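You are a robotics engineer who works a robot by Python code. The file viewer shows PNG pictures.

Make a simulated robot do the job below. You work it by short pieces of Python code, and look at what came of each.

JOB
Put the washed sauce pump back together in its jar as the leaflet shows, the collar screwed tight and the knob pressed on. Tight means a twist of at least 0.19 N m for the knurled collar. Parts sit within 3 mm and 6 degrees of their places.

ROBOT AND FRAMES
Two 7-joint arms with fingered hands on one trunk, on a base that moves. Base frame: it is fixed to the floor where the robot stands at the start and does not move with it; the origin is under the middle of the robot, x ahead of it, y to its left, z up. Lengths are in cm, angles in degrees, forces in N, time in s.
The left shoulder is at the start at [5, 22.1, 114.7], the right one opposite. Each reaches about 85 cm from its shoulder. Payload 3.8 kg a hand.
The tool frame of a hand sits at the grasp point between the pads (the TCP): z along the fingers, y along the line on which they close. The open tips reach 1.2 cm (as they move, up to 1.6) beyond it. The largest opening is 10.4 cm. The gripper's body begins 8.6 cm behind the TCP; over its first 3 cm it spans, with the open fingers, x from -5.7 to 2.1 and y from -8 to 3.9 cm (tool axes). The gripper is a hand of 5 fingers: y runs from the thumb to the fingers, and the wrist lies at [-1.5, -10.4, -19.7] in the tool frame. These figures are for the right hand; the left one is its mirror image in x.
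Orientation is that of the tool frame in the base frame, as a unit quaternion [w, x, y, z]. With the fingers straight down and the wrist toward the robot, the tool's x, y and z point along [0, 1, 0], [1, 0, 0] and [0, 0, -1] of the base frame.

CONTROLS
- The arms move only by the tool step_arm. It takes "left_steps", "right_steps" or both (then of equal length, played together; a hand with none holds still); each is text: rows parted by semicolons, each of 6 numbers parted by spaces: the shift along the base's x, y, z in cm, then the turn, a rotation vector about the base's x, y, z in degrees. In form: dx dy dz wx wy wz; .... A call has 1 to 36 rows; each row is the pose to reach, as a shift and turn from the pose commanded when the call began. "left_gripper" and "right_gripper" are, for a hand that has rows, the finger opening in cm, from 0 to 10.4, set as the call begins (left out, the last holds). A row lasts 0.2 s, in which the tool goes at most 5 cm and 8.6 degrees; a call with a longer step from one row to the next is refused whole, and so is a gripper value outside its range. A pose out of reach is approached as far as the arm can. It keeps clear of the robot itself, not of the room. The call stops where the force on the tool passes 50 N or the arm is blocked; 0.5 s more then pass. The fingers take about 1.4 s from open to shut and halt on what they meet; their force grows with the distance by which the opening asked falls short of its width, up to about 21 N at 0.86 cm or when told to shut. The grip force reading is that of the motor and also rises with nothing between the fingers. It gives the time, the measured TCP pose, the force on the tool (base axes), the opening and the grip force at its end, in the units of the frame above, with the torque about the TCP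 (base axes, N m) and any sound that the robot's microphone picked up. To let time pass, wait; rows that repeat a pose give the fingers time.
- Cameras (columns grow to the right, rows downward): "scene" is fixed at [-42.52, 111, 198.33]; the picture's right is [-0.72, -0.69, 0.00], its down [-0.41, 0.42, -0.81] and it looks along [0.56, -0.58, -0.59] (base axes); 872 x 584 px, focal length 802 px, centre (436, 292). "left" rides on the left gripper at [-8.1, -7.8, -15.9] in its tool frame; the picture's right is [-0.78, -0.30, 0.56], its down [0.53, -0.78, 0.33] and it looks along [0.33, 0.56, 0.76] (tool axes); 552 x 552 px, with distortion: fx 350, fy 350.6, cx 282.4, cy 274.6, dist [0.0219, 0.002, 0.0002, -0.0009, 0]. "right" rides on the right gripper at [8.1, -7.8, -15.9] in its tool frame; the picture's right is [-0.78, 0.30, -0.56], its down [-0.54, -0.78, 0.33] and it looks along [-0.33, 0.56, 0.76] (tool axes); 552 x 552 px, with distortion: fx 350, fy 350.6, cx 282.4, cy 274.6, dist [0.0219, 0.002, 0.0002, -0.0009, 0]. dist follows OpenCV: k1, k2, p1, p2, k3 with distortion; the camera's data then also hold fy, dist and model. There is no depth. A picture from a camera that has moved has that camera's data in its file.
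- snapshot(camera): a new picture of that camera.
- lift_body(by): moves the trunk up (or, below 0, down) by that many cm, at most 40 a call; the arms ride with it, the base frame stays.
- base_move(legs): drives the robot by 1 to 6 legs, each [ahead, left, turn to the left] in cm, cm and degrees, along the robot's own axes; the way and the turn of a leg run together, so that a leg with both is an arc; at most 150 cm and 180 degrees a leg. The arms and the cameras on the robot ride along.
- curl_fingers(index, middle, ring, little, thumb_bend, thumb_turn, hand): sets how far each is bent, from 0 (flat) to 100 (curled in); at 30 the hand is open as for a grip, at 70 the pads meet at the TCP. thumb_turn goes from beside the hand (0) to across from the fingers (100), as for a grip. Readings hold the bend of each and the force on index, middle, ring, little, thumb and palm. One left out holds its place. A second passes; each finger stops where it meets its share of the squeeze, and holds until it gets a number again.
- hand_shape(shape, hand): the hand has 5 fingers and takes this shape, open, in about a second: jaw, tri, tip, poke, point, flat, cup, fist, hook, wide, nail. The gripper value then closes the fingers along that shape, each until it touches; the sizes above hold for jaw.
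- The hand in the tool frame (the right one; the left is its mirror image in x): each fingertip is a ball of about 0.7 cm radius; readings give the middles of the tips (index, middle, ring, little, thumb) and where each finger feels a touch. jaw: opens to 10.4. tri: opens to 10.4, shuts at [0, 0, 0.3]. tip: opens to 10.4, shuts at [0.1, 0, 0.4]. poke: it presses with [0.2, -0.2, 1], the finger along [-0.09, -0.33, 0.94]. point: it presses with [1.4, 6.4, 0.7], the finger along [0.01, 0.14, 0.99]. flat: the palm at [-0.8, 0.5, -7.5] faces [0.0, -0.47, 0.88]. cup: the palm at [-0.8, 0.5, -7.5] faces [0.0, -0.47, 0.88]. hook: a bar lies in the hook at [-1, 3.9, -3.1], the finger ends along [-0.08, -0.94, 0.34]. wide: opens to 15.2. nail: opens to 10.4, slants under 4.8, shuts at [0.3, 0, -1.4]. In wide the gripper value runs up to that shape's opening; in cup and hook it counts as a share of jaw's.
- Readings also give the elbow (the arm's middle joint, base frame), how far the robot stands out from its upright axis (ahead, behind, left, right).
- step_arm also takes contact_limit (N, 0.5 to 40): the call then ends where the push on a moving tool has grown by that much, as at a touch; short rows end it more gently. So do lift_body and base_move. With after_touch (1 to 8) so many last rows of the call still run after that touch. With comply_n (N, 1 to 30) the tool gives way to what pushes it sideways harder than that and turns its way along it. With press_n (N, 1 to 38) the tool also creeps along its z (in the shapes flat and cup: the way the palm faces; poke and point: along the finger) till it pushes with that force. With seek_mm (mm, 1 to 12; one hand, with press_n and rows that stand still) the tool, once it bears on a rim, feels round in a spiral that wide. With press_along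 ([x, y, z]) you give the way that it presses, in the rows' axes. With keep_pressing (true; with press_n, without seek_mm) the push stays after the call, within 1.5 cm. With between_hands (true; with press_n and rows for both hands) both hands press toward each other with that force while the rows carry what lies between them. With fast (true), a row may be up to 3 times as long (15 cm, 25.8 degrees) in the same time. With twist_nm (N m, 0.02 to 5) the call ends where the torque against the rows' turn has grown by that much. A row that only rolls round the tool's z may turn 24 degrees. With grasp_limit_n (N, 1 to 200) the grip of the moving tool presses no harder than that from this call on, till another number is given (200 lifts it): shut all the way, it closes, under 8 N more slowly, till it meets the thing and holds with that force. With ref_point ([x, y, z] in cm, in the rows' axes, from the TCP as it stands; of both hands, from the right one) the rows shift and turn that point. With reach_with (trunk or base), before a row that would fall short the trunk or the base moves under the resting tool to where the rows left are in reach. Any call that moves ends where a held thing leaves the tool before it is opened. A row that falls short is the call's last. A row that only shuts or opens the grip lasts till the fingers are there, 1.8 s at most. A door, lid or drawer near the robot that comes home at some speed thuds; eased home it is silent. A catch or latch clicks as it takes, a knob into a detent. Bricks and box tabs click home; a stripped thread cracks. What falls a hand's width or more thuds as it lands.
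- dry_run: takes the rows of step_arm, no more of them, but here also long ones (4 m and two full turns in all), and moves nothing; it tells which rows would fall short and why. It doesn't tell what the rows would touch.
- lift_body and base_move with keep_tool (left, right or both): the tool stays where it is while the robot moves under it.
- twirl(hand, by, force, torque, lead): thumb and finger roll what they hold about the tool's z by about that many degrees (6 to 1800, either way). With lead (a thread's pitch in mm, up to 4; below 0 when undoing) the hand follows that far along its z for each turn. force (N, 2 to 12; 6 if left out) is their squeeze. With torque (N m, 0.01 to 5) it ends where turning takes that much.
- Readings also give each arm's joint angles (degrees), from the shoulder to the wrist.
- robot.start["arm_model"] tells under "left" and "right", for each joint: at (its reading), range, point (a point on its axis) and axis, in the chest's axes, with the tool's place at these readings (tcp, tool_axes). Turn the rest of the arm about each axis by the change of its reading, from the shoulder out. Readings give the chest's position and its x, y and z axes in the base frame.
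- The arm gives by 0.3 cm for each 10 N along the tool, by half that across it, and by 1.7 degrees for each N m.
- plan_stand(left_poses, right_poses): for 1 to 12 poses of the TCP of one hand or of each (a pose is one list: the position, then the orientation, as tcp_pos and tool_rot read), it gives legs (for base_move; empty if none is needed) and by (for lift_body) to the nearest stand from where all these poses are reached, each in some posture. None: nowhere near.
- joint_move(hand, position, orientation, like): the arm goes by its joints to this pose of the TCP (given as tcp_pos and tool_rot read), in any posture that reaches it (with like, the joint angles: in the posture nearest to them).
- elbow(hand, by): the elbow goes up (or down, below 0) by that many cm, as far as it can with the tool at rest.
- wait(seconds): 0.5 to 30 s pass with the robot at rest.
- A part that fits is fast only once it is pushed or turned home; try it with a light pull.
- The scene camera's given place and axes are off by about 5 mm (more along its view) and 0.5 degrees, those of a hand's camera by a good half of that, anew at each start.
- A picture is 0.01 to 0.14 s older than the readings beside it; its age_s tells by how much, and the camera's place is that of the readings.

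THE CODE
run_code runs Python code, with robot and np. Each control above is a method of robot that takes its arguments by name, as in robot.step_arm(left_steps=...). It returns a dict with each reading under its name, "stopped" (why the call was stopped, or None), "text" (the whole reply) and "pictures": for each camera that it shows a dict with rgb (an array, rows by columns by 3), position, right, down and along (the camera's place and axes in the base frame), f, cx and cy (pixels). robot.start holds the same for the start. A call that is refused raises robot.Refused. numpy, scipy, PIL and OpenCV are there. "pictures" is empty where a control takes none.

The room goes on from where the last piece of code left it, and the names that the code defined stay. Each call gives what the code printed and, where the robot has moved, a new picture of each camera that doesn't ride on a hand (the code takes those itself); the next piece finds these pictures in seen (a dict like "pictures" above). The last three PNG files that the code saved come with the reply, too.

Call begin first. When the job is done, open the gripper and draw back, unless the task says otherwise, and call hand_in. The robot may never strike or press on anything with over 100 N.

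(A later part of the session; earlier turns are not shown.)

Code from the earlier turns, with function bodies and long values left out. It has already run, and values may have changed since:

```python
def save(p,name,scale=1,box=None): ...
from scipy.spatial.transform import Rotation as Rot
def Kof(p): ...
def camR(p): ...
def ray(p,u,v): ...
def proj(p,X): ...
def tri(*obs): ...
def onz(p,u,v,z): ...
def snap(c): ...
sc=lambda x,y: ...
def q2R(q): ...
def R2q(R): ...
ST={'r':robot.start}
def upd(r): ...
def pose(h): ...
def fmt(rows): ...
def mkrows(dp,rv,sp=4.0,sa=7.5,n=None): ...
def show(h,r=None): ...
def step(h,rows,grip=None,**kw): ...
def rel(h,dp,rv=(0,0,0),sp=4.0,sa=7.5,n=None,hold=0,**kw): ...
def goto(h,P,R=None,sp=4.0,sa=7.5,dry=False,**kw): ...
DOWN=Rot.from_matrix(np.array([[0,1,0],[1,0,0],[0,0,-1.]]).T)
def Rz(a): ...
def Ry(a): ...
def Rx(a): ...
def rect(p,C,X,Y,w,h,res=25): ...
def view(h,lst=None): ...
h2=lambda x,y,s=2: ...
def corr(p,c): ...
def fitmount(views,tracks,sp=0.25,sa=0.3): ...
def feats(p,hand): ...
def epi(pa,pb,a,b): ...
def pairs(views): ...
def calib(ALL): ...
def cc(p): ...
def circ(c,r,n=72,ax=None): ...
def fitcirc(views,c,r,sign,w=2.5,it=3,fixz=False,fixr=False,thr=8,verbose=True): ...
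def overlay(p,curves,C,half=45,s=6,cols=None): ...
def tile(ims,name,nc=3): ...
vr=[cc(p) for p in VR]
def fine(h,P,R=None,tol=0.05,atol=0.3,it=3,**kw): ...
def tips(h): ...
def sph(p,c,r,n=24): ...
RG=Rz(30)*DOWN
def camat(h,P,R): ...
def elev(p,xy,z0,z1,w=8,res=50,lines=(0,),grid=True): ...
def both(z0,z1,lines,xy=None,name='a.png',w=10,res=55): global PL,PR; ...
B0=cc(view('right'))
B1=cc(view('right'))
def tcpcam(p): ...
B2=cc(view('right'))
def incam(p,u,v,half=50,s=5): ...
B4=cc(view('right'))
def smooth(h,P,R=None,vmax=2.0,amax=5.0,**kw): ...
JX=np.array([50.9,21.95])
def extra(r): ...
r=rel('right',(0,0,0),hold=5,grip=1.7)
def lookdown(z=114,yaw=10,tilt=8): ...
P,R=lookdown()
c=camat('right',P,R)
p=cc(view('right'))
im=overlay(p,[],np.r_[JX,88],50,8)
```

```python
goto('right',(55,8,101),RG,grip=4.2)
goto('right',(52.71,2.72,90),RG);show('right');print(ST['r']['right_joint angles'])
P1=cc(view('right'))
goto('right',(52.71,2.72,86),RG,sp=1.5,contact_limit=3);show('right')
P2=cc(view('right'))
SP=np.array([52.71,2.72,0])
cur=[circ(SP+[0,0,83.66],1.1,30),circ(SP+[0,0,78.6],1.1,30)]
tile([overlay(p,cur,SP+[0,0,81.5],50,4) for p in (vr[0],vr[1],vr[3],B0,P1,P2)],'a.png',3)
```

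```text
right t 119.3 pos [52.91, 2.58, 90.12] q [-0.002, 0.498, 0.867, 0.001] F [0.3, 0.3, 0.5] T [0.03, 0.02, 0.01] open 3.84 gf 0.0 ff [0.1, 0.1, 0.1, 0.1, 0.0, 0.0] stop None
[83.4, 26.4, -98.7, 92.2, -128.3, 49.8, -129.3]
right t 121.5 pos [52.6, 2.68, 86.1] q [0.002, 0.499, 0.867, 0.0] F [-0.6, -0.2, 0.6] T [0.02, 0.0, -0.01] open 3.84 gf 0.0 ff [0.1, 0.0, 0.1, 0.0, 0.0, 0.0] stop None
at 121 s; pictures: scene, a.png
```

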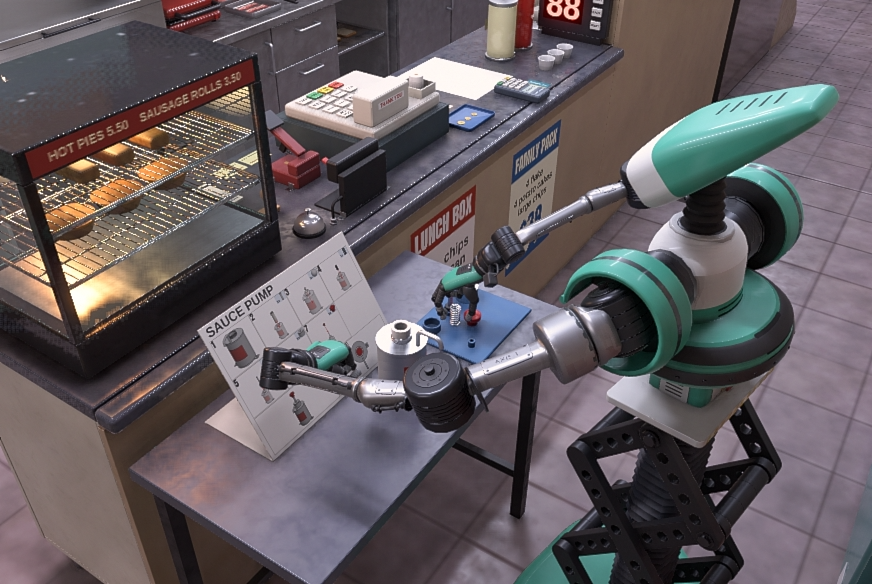

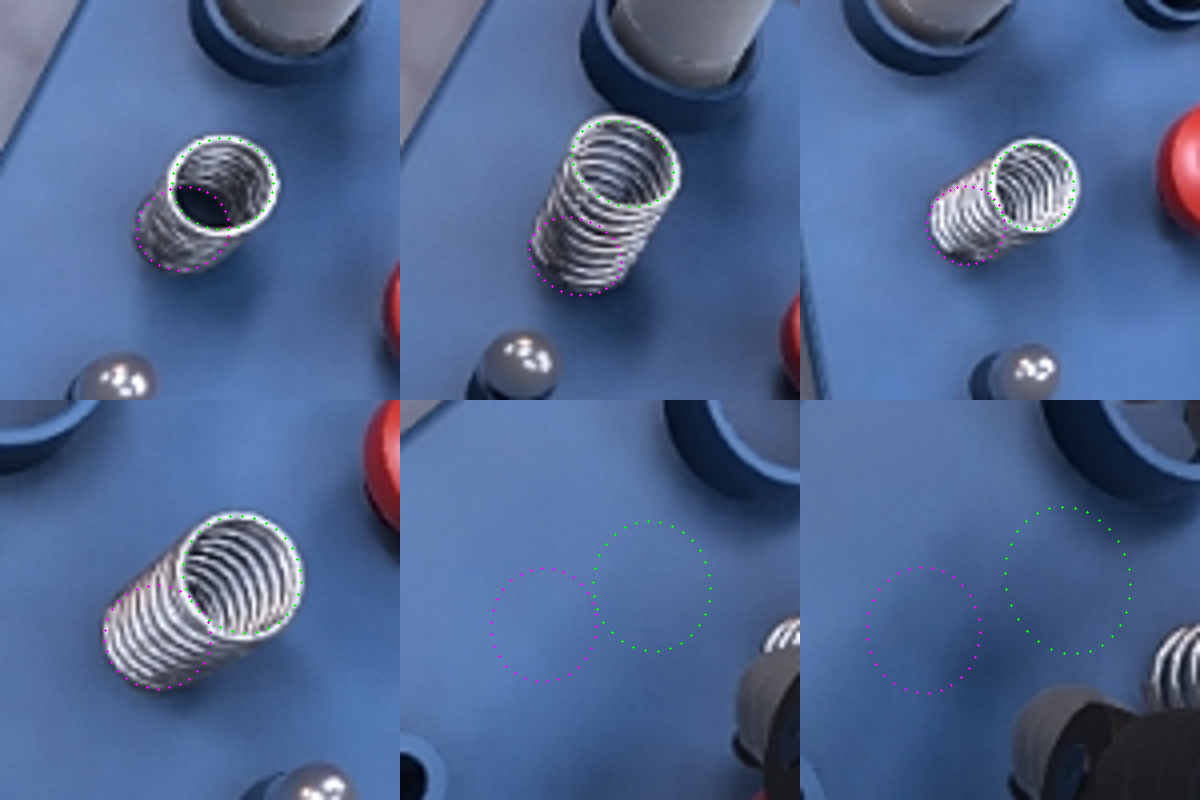

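```python
rel('right',(0,0,10),sp=2);show('right')
goto('right',(48,-2,97),Rz(5)*DOWN);P3=cc(view('right'))
tile([p['rgb'] for p in (B0,B1,B2,B4,P2,P3)],'a.png',3)
save(P3,'right.png',2)
```

```text
right t 122.8 pos [52.56, 2.7, 95.91] q [0.002, 0.499, 0.867, 0.001] F [0.2, -0.5, -0.2] T [-0.02, -0.01, 0.01] open 3.84 gf 0.1 ff [0.0, 0.0, 0.0, 0.0, 0.0, 0.0] stop None
at 124 s; pictures: scene, a.png, right.png
```

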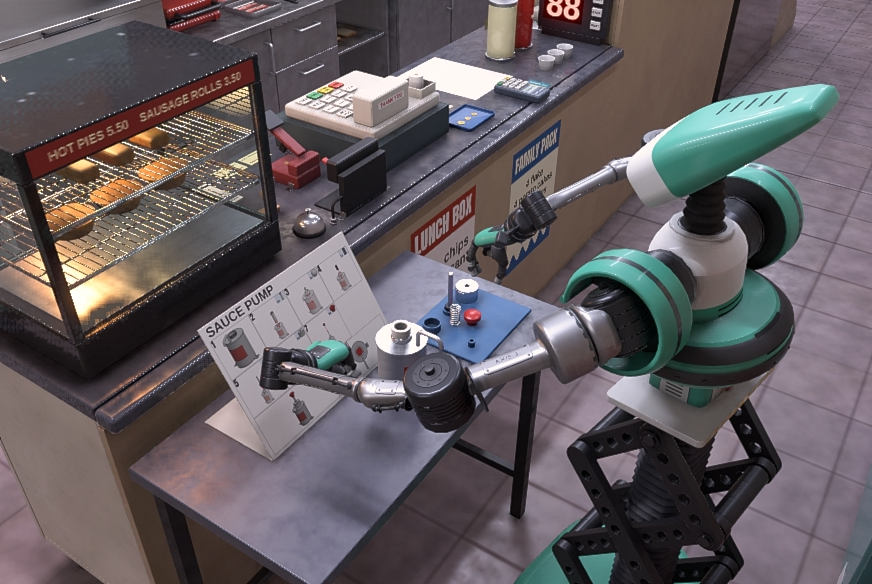

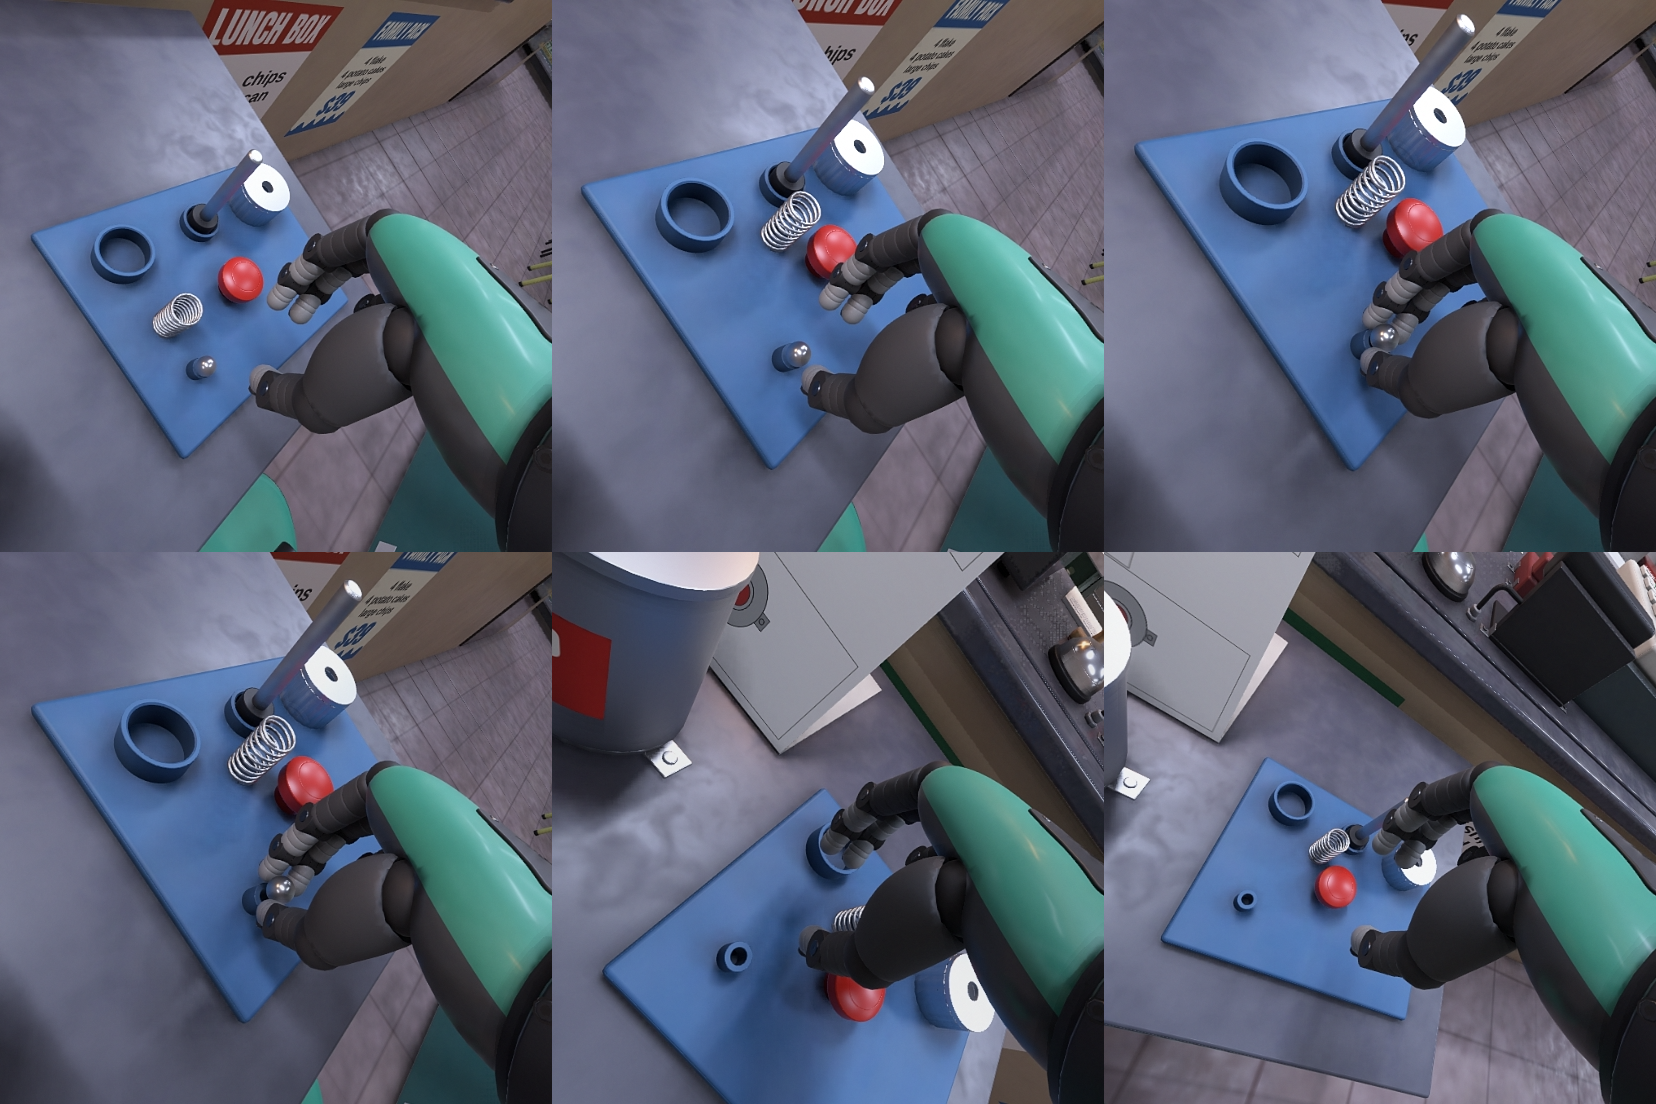

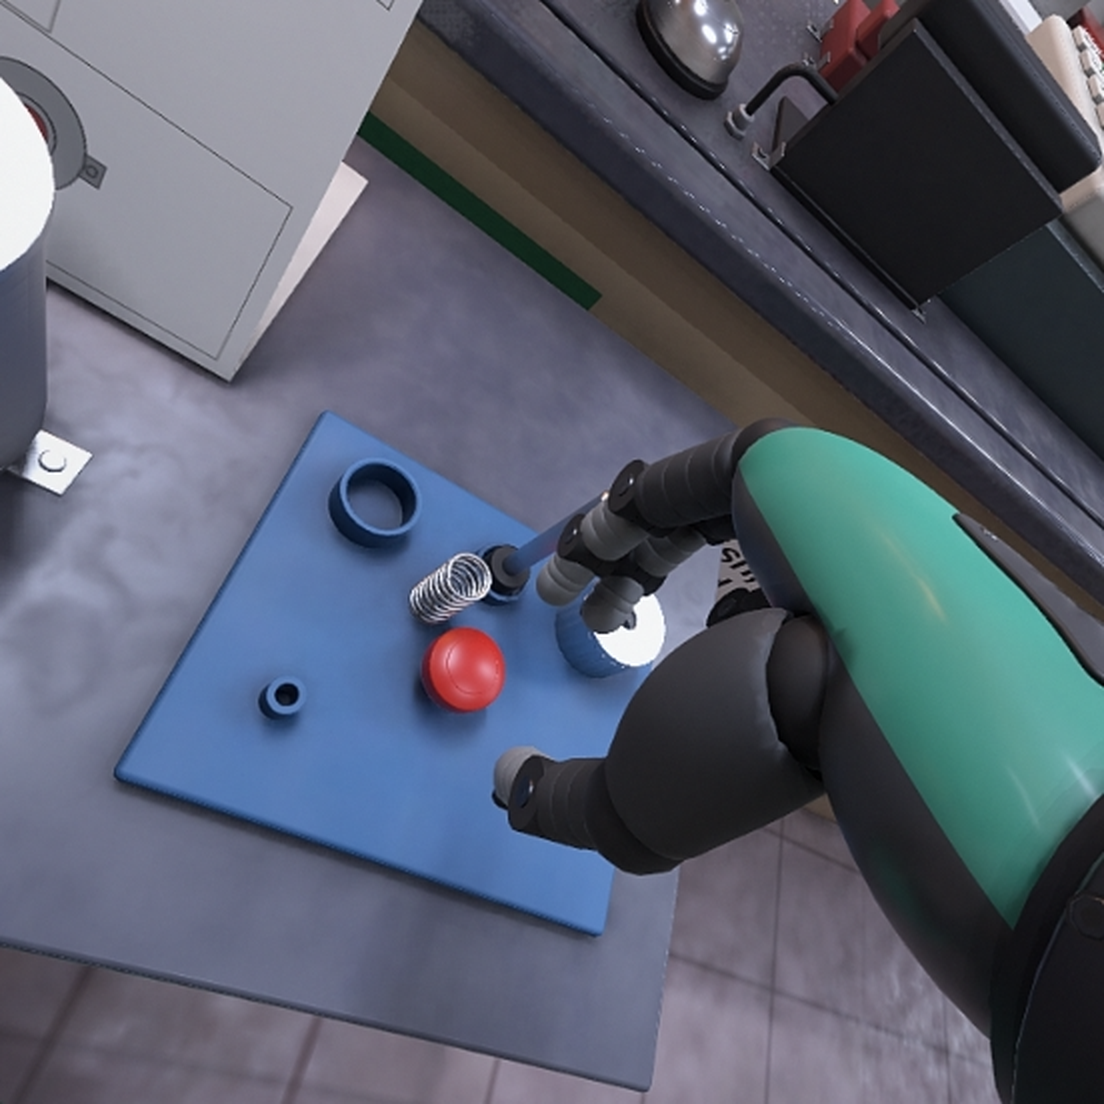

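```python
X,e=tri((P3,*h2(468,577)),(B1,254,207),(B2,284,174),(B4,280,733-552));print(X,e)
SP=np.r_[X[:2],0]
cur=[circ(SP+[0,0,X[2]],1.1,30),circ(SP+[0,0,78.6],1.1,30)]
tile([overlay(p,cur,SP+[0,0,81.5],50,4) for p in (B1,B2,P3)]+[overlay(p,[circ((60.5,-3.97,90.25),.5,18),circ((61.55,-11.25,82.5),2.75,36),circ((53.7,-4.38,81.1),1.95,36)],(58,-5,84),100,2) for p in (B1,B2,P3)],'a.png',3)
```

```text
[56.61 -1.41 83.93] [0.01 0.03 0.11 0.11]
at 124 s; pictures: a.png
```

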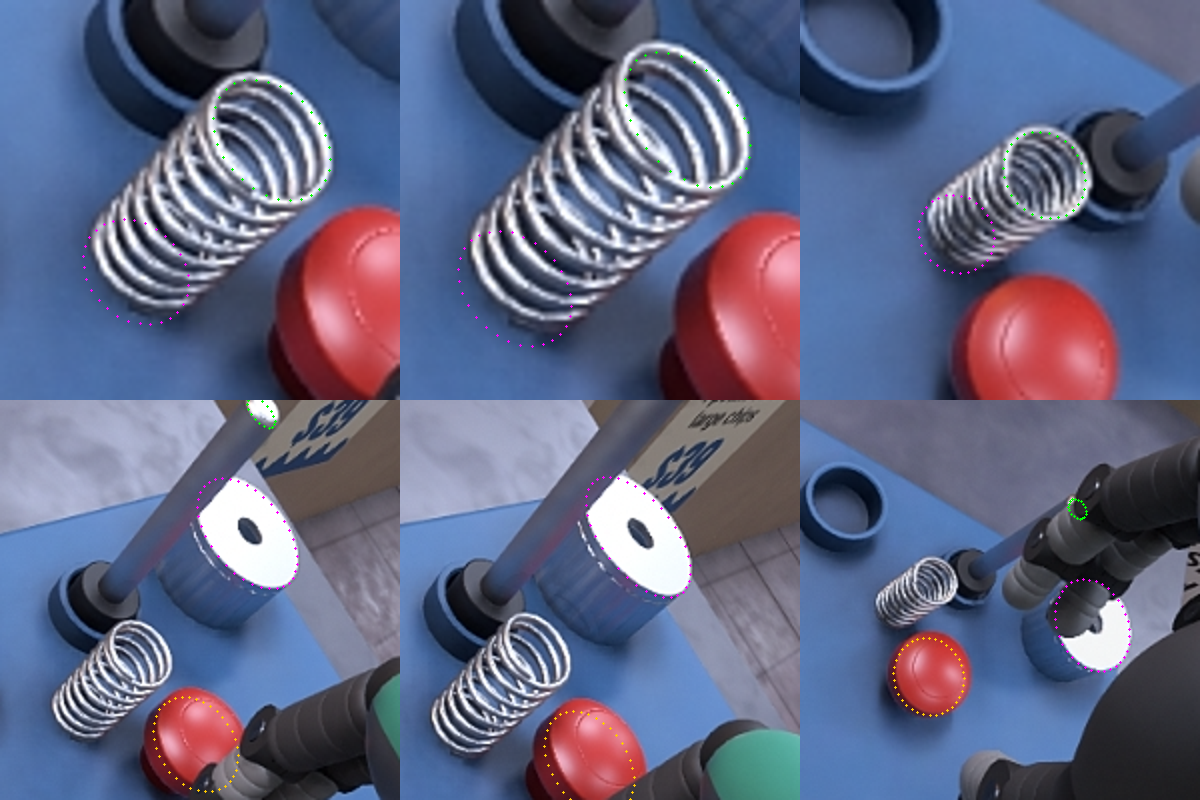

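```python
for a in (-75,-90,-100):
    print(a,goto('right',(56.6,-1.4,90),Rz(a)*DOWN,dry=True).split('\n')[0])
for a in (30,45,57):
    print('L',a,goto('left',(56.6,-1.4,90),Rz(a)*DOWN,dry=True).split('\n')[0])
print(ST['r']['text'])
```

```text
-75 every row is in reach
-90 every row is in reach
-100 right hand would fall short: row 14 (row 14: joint 2 at its end (1 is at the shoulder); short by 0.6 cm and 6.0 degrees; the last pose is in reach with the trunk moved by -5.0 cm; with reach_with the robot looks for a place from which the rows are in reach)
L 30 left hand would fall short: row 14, 15 (row 14: the arm would meet the other arm; short by 2.8 cm and 8.0 degrees; the last pose is in reach with the trunk moved by -10.0 cm; with reach_with the robot looks for a place from which the rows are in reach)
L 45 left hand would fall short: row 15, 16, 17 (row 15: the arm would meet the other arm; short by 2.1 cm and 6.0 degrees; the last pose is in reach with the trunk moved by -5.0 cm; with reach_with the robot looks for a place from which the rows are in reach)
L 57 left hand would fall short: row 15, 16, 17, 18 (row 15: the arm would meet the other arm; short by 1.1 cm and 4.0 degrees; the last pose is in reach with the trunk moved by -5.0 cm; with reach_with the robot looks for a place from which the rows are in reach)
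time: 124.2
left_tcp_pos: [49.81, 37.77, 90.31]
left_tool_rot: [0.17, 0.976, 0.131, -0.023]
left_force: [-0.3, -0.4, -0.6]
left_wrist_torque: [-0.02, 0.03, 0.04]
left_opening: 9.61
left_grasp_force: 0.0
left_shape: fist
left_bend: [100.0, 100.0, 100.0, 100.0, 85.0, 85.0]
left_finger forces: [0.0, 0.1, 0.1, 0.0, 0.1, 0.1]
left_fingertips: [[-0.54, -0.64, -5.78], [1.06, -0.74, -5.79], [2.46, -1.04, -6.26], [3.76, -0.94, -6.75], [-1.99, 1.73, -1.89]]
left_joint angles: [57.7, 58.1, -61.5, 50.5, 134.8, -82.4, -95.2]
left_elbow: [17.91, 45.54, 113.82]
right_tcp_pos: [48.06, -1.99, 96.84]
right_tool_rot: [0.001, 0.676, 0.737, 0.001]
right_force: [0.1, -0.3, 0.0]
right_wrist_torque: [0.04, 0.01, -0.03]
right_opening: 3.84
right_grasp_force: 0.0
right_shape: tri
right_bend: [53.0, 54.0, 95.0, 97.0, 55.0, 100.0]
right_finger forces: [0.1, 0.0, 0.0, 0.1, 0.0, 0.0]
right_fingertips: [[0.91, 2.82, 0.54], [-0.85, 2.79, 0.43], [-2.52, -0.73, -5.64], [-3.62, -0.87, -6.16], [0.0, -2.91, 0.39]]
right_joint angles: [89.0, 33.6, -95.6, 112.3, -133.6, 75.7, -99.0]
right_elbow: [28.59, -35.84, 120.92]
right joints allow a turn about the tool's z of: [300.0, -50.0]
trunk travel left (down, up): [-30.3, 15.3]
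robot x, y, heading: [-0.29, -0.05, 0.1]
stands out: [56.5, 32.5, 60.2, 41.7]
chest position: [-1.15, 0.02, 123.11]
chest axes: [[0.998, 0.0, -0.0635], [0.0, 1.0, 0.0], [0.0635, 0.0, 0.998]]
at 124 s; pictures: scene
```

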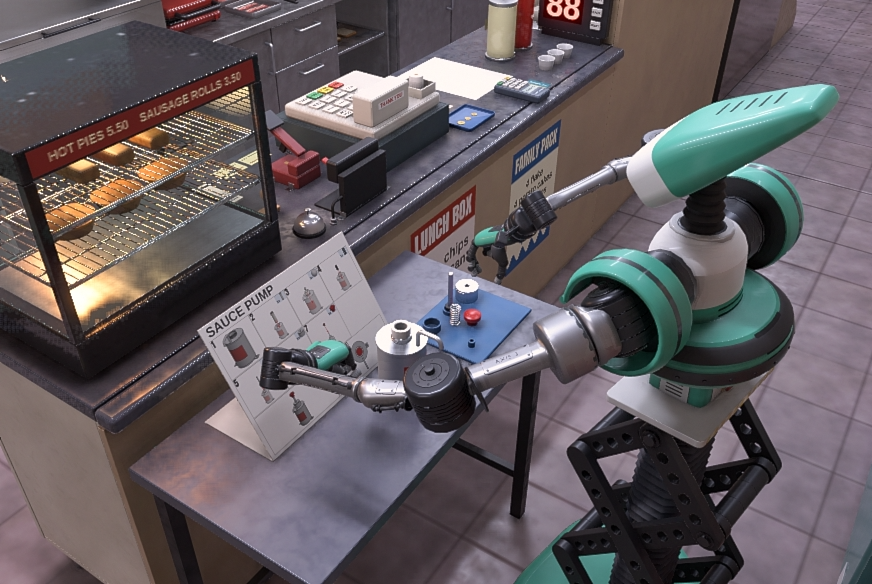

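```python
RS=Rz(-90)*DOWN
print(goto('right',(56.6,-1.4,83.3),RS,dry=True).split('\n')[0])
goto('right',(56.6,-1.4,95),RS);show('right');print(ST['r']['right_joint angles'])
Q0=cc(view('right'))
goto('right',(56.6,-1.4,87),RS,sp=1.5,contact_limit=2.5);show('right');print(ST['r']['right_joint angles'])
Q1=cc(view('right'))
save(Q1,'right.png',2)
cur=[circ(SP+[0,0,83.85],1.1,30),circ(SP+[0,0,78.8],1.1,30)]
tile([overlay(p,cur,SP+[0,0,81.5],50,5) for p in (Q0,Q1)],'a.png',2)
```

```text
right hand would fall short: row 13 (row 13: joint 2 at its end (1 is at the shoulder); short by 1.0 cm and 6.0 degrees; the last pose is in reach with the trunk moved by -15.0 cm; with reach_with the robot looks for a place from which the rows are in reach)
right t 127.4 pos [56.57, -1.26, 95.12] q [-0.004, 1.0, -0.001, 0.0] F [-0.2, -0.6, 0.4] T [-0.01, 0.0, 0.01] open 3.84 gf 0.1 ff [0.0, 0.1, 0.1, 0.0, 0.0, 0.1] stop None
[85.1, -13.3, -89.9, 32.4, -122.2, 110.0, -47.2]
right t 130.2 pos [56.57, -1.43, 88.97] q [0.001, 1.0, 0.002, 0.0] F [0.4, 0.5, 0.0] T [0.02, -0.01, -0.01] open 3.84 gf 0.1 ff [0.0, 0.0, 0.0, 0.1, 0.0, 0.1] stop None
[80.6, -23.8, -106.0, 12.3, -111.6, 99.1, -51.9]
at 130 s; pictures: scene, right.png, a.png
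```

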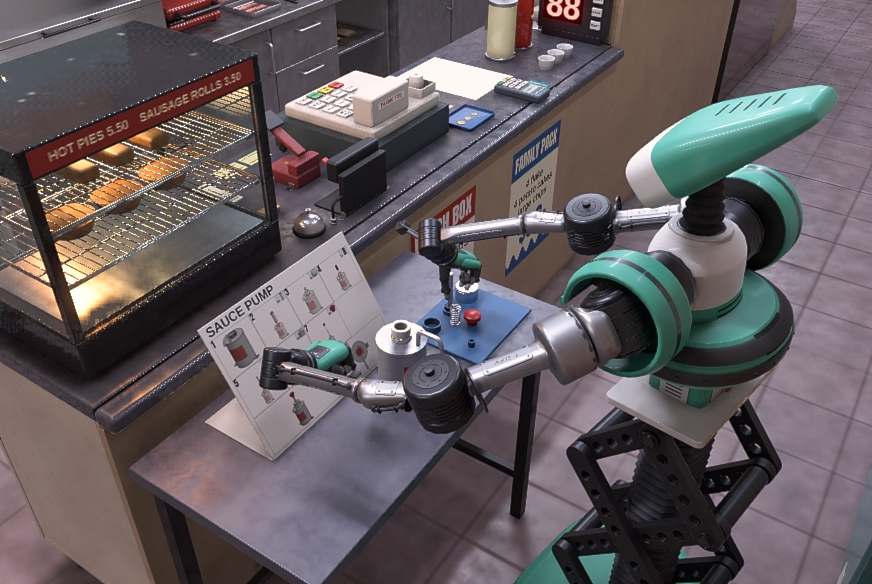

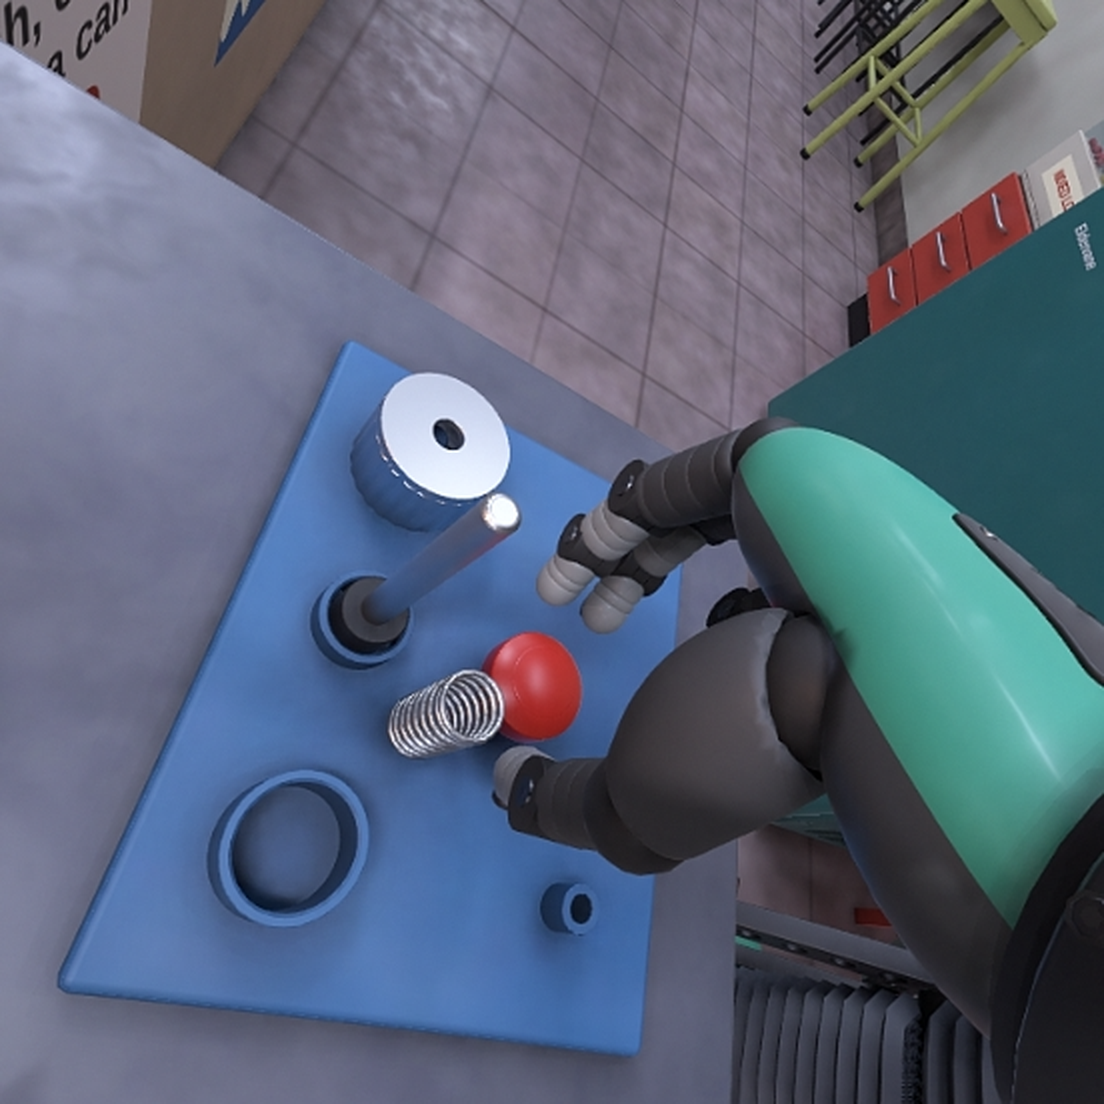

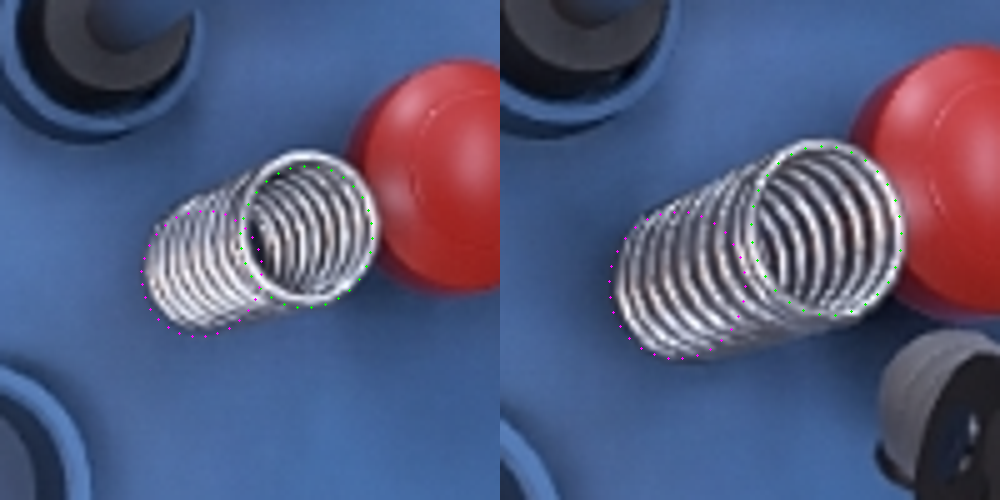

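```python
r=rel('right',(0,0,7),sp=2);show('right')
r=upd(robot.lift_body(by=-10,keep_tool='both'));show('right');show('left');extra(r);print(r['right_joint angles'],r['left_joint angles'],r['chest position'])
print(goto('right',(56.6,-1.45,83.3),RS,dry=True).split('\n')[0])
```

```text
right t 131.3 pos [56.53, -1.31, 95.96] q [0.001, 1.0, 0.002, 0.0] F [-0.1, -0.6, -1.0] T [-0.01, 0.0, -0.02] open 3.84 gf 0.0 ff [0.1, 0.0, 0.0, 0.0, 0.1, 0.0] stop None
right t 133.6 pos [56.61, -1.46, 96.15] q [0.001, 1.0, 0.001, 0.0] F [0.7, -0.8, 0.8] T [-0.01, -0.01, -0.01] open 3.84 gf 0.1 ff [0.0, 0.0, 0.0, 0.0, 0.1, 0.0] stop None
left t 133.6 pos [49.77, 37.88, 90.49] q [0.17, 0.977, 0.131, -0.022] F [0.3, -0.7, 0.0] T [-0.01, 0.0, 0.01] open 9.61 gf 0.2 ff [0.0, 0.0, 0.1, 0.0, 0.0, 0.1] stop None
[112.7, -5.7, -105.3, 52.4, -92.0, 115.3, -38.6] [67.0, 72.8, -57.7, 71.6, 137.3, -82.8, -81.8] [1.89, -0.01, 112.64]
every row is in reach
at 134 s; pictures: scene
```

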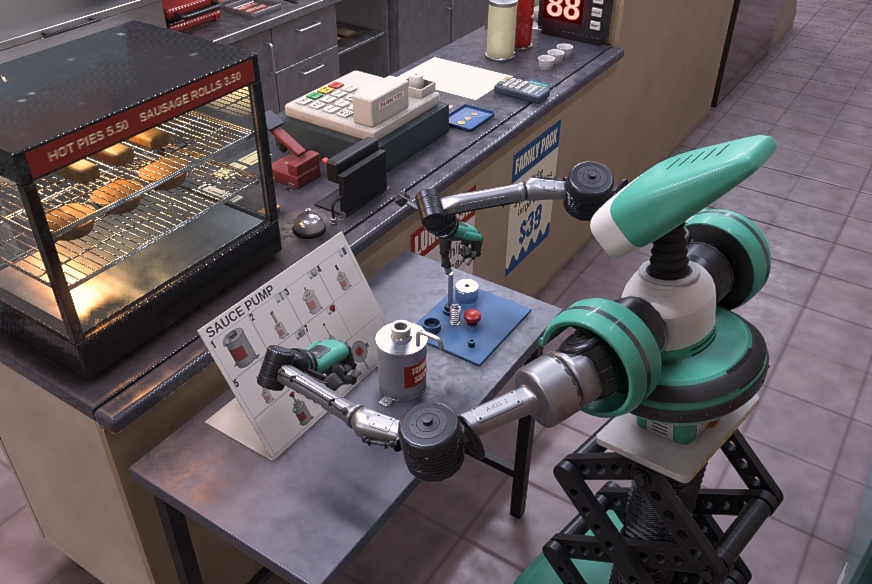

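```python
def cur(h):
    p=view(h);return (tcpcam(p)+pose(h)[0])/2
goto('right',(56.55,-1.48,87),RS,sp=1.5,contact_limit=2.5);show('right')
Q1=cc(view('right'))
rel('right',np.array([56.55,-1.48,83.3])-cur('right'),sp=1,contact_limit=2.5);show('right');print(ST['r']['right_joint angles'],cur('right'))
Q2=cc(view('right'));T=tips('right')
SP=np.array([56.55,-1.48,0])
cv=[circ(SP+[0,0,83.9],1.1,30),circ(SP+[0,0,78.8],1.1,30)]
tile([overlay(p,cv+[sph(p,T[i],.7) for i in (0,1,4)],SP+[0,0,82.5],100,3) for p in (Q1,Q2)],'a.png',2);save(Q2,'right.png',1.5)
```

```text
right t 137.9 pos [56.4, -1.58, 86.92] q [-0.001, 1.0, 0.001, 0.003] F [-0.3, -0.4, -0.2] T [0.0, -0.03, 0.01] open 3.84 gf 0.2 ff [0.1, 0.0, 0.0, 0.0, 0.0, 0.0] stop None
right t 139.8 pos [56.48, -1.35, 83.25] q [-0.001, 1.0, 0.001, 0.002] F [-0.1, 0.7, -0.2] T [0.0, -0.01, 0.0] open 3.84 gf 0.2 ff [0.0, 0.0, 0.0, 0.0, 0.0, 0.1] stop None
[95.1, -6.4, -101.2, 49.4, -107.6, 109.3, -35.6] [56.56 -1.33 83.19]
at 140 s; pictures: scene, a.png, right.png
```

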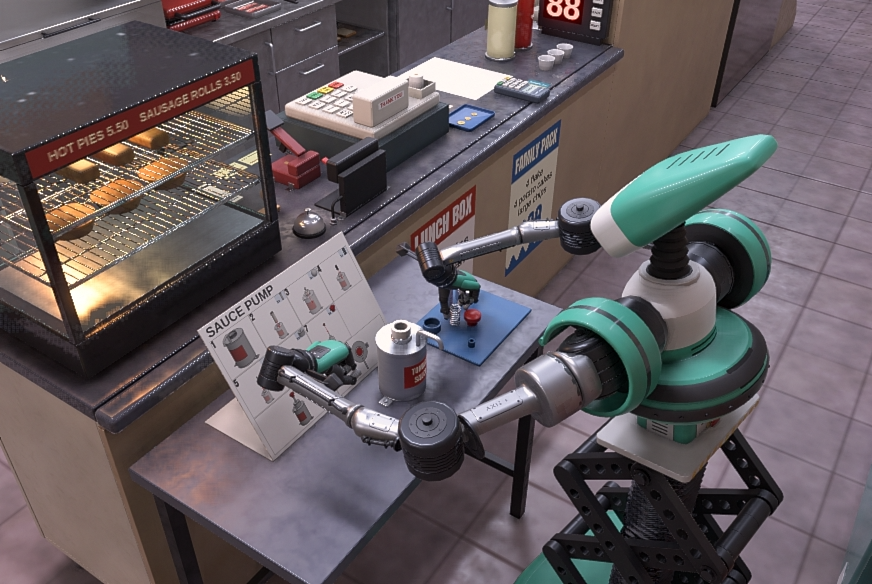

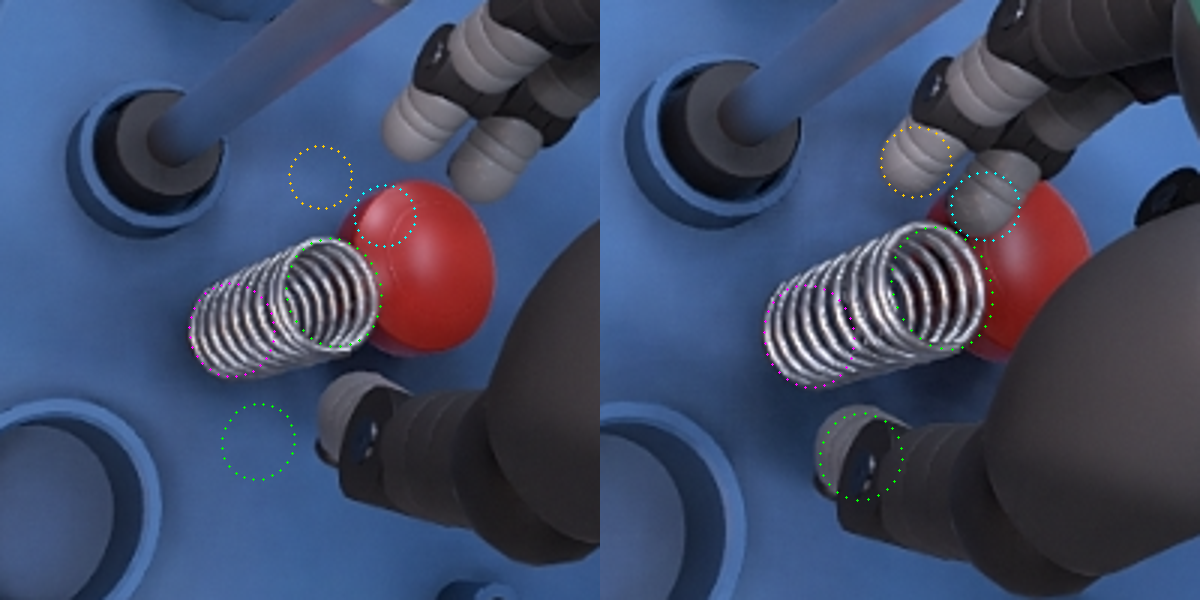

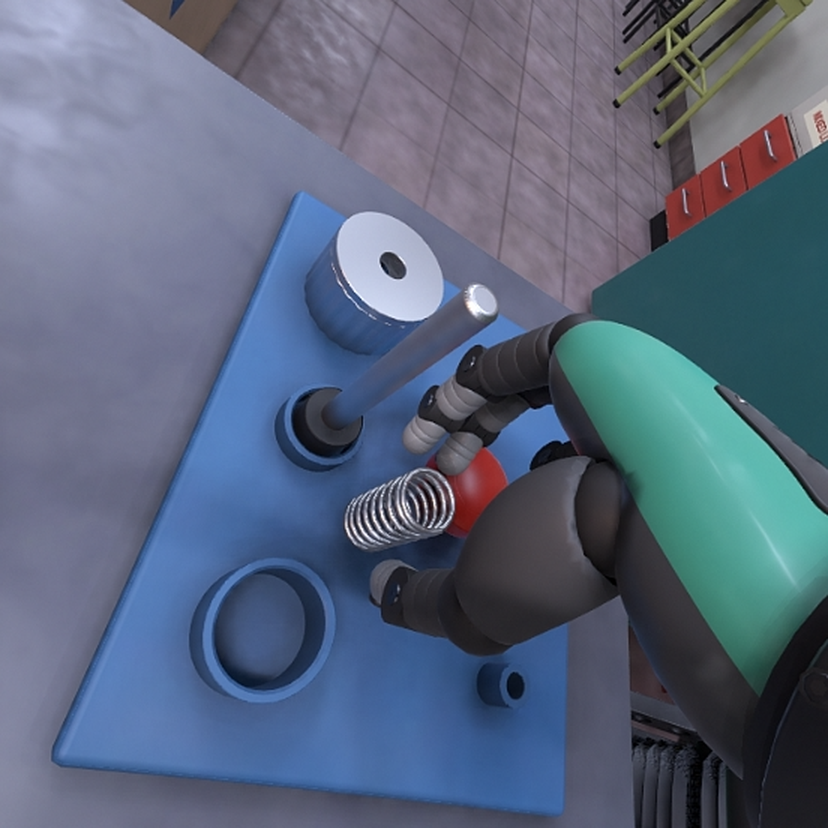

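```python
r=rel('right',(0,0,0),hold=5,grip=0,grasp_limit_n=5);show('right');print(r['right_fingertips'])
Q3=cc(view('right'))
r=rel('right',(0,0,1.0),sp=0.5,hold=2);show('right')
Q4=cc(view('right'))
tile([incam(p,265,340,55,5) for p in (Q2,Q3,Q4)],'a.png',3)
```

```text
right t 141.9 pos [56.49, -1.36, 83.29] q [-0.001, 1.0, 0.001, 0.002] F [-0.3, -0.7, 0.7] T [-0.02, -0.01, -0.03] open 1.43 gf 5.0 ff [3.7, 2.0, 0.1, 0.1, 5.8, 0.0] stop None
[[0.85, 1.27, 0.49], [-0.87, 1.42, 0.43], [-2.49, -0.61, -6.4], [-3.64, -0.66, -6.79], [-0.21, -1.94, 0.3]]
right t 142.8 pos [56.54, -1.37, 84.21] q [-0.001, 1.0, 0.001, 0.002] F [0.4, -0.7, -0.4] T [-0.04, -0.01, 0.01] open 1.43 gf 5.1 ff [3.7, 2.0, 0.0, 0.0, 5.8, 0.0] stop None
at 143 s; pictures: scene, a.png
```

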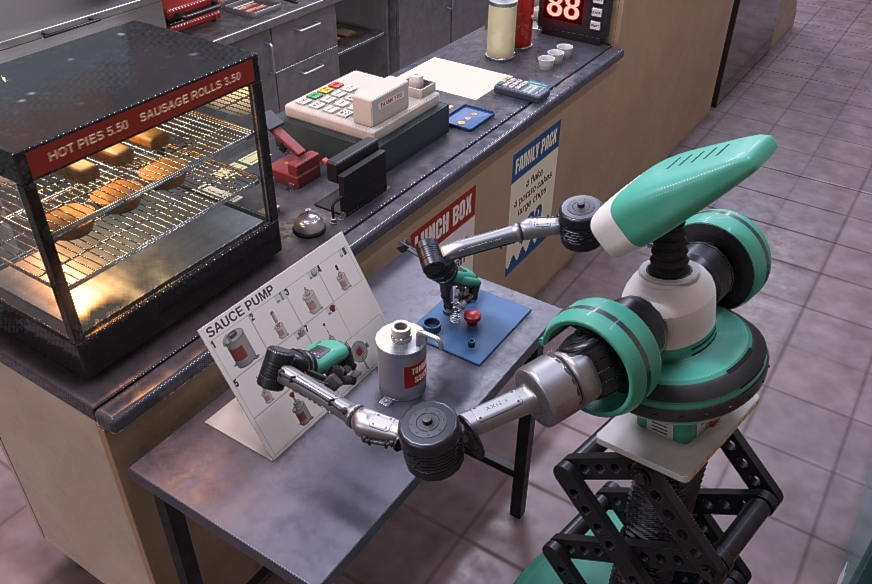

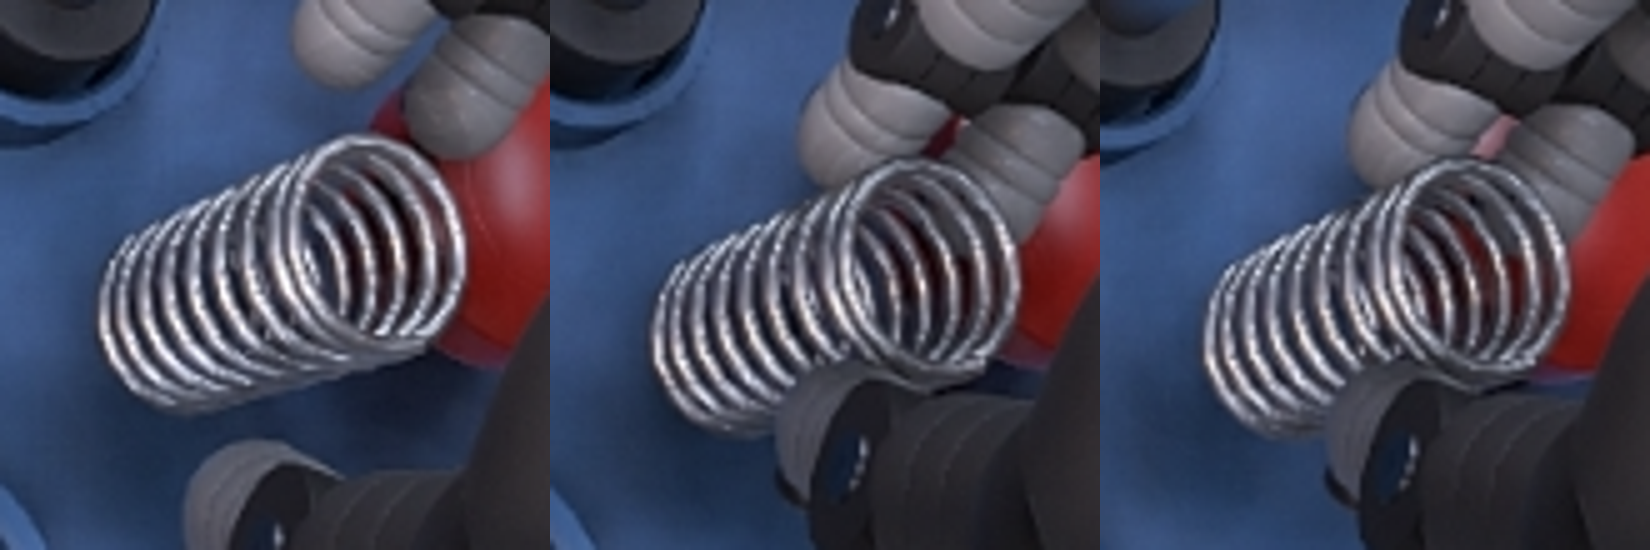

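```python
smooth('right',(56.5,-1.3,94.5),RS);show('right')
smooth('right',(52,3,102),Rz(-20)*DOWN);show('right');print(ST['r']['right_joint angles'])
r=upd(robot.lift_body(by=10,keep_tool='both'));show('right');show('left')
smooth('right',(50.9,21.95,102),Rz(45)*DOWN);show('right');print(ST['r']['right_joint angles'])
rel('right',(0,0,-1.8),sp=1,contact_limit=2.5);show('right')
both(92,103,(0,1.2))
```

```text
right t 145.1 pos [56.49, -1.42, 94.55] q [0.001, 1.0, -0.003, 0.0] F [-0.4, 0.5, -1.3] T [-0.03, 0.01, 0.01] open 1.43 gf 5.2 ff [3.7, 2.0, 0.0, 0.0, 5.8, 0.0] stop None
right t 150.1 pos [52.06, 3.23, 101.96] q [-0.001, 0.82, 0.572, -0.003] F [0.3, -0.1, 0.2] T [0.03, -0.03, -0.02] open 1.51 gf 4.7 ff [4.4, 1.9, 0.1, 0.0, 6.0, 0.0] stop None
[125.7, 13.4, -100.3, 95.1, -101.7, 90.6, -80.1]
right t 152.2 pos [52.05, 3.15, 101.86] q [-0.001, 0.818, 0.575, -0.003] F [-0.7, -0.7, -0.9] T [-0.01, 0.02, 0.0] open 1.51 gf 5.4 ff [4.4, 1.9, 0.0, 0.1, 6.1, 0.1] stop None
left t 152.2 pos [49.76, 37.69, 90.28] q [0.17, 0.976, 0.131, -0.023] F [-0.9, 0.2, -0.4] T [0.0, 0.01, -0.01] open 9.61 gf 0.0 ff [0.0, 0.1, 0.0, 0.0, 0.0, 0.1] stop None
right t 156.7 pos [50.84, 22.03, 102.19] q [0.0, 0.385, 0.923, 0.001] F [-0.9, -1.1, 0.1] T [0.02, -0.03, -0.03] open 1.43 gf 5.0 ff [4.5, 1.6, 0.0, 0.0, 5.8, 0.0] stop None
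[95.6, -4.7, -93.1, 67.9, -107.0, 55.5, -145.7]
right t 157.8 pos [50.92, 22.11, 100.49] q [0.0, 0.385, 0.923, 0.001] F [0.0, 0.8, 0.2] T [0.0, -0.04, 0.01] open 1.43 gf 5.2 ff [4.5, 1.6, 0.0, 0.0, 5.8, 0.1] stop None
at 158 s; pictures: scene, a.png
```

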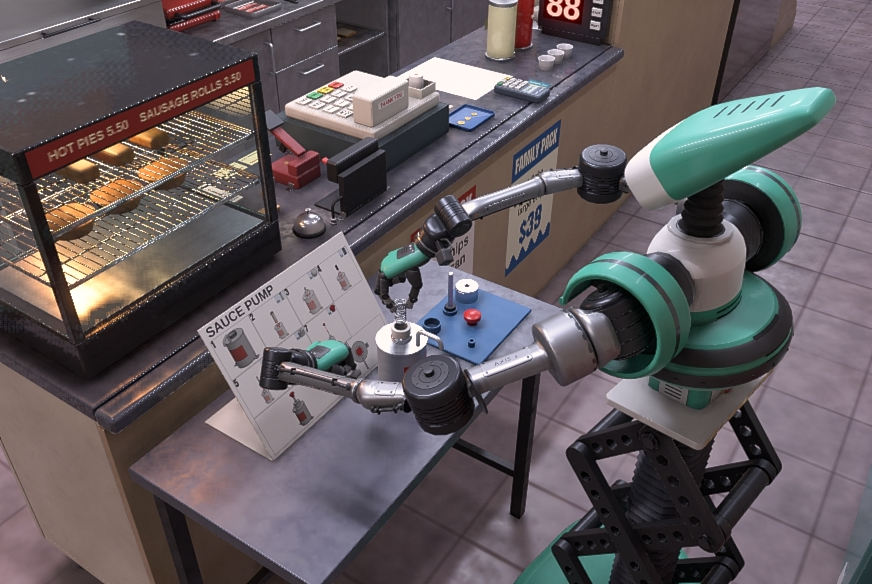

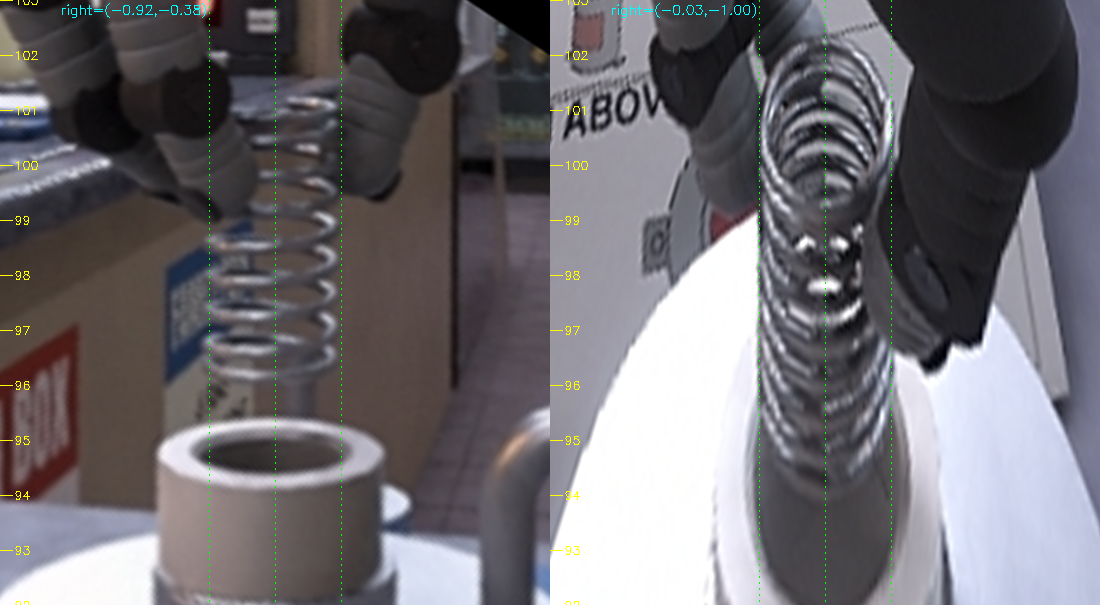

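```python
rel('right',(0,-0.03,-4.15),sp=0.5,contact_limit=2.5,hold=2);show('right')
both(92,103,(0,1.2))
```

```text
right t 160.2 pos [50.85, 22.0, 96.09] q [0.0, 0.385, 0.923, 0.001] F [0.1, -0.3, -1.0] T [-0.01, 0.0, -0.02] open 1.43 gf 4.4 ff [4.7, 1.6, 0.0, 0.0, 5.8, 0.0] stop None
at 160 s; pictures: scene, a.png
```

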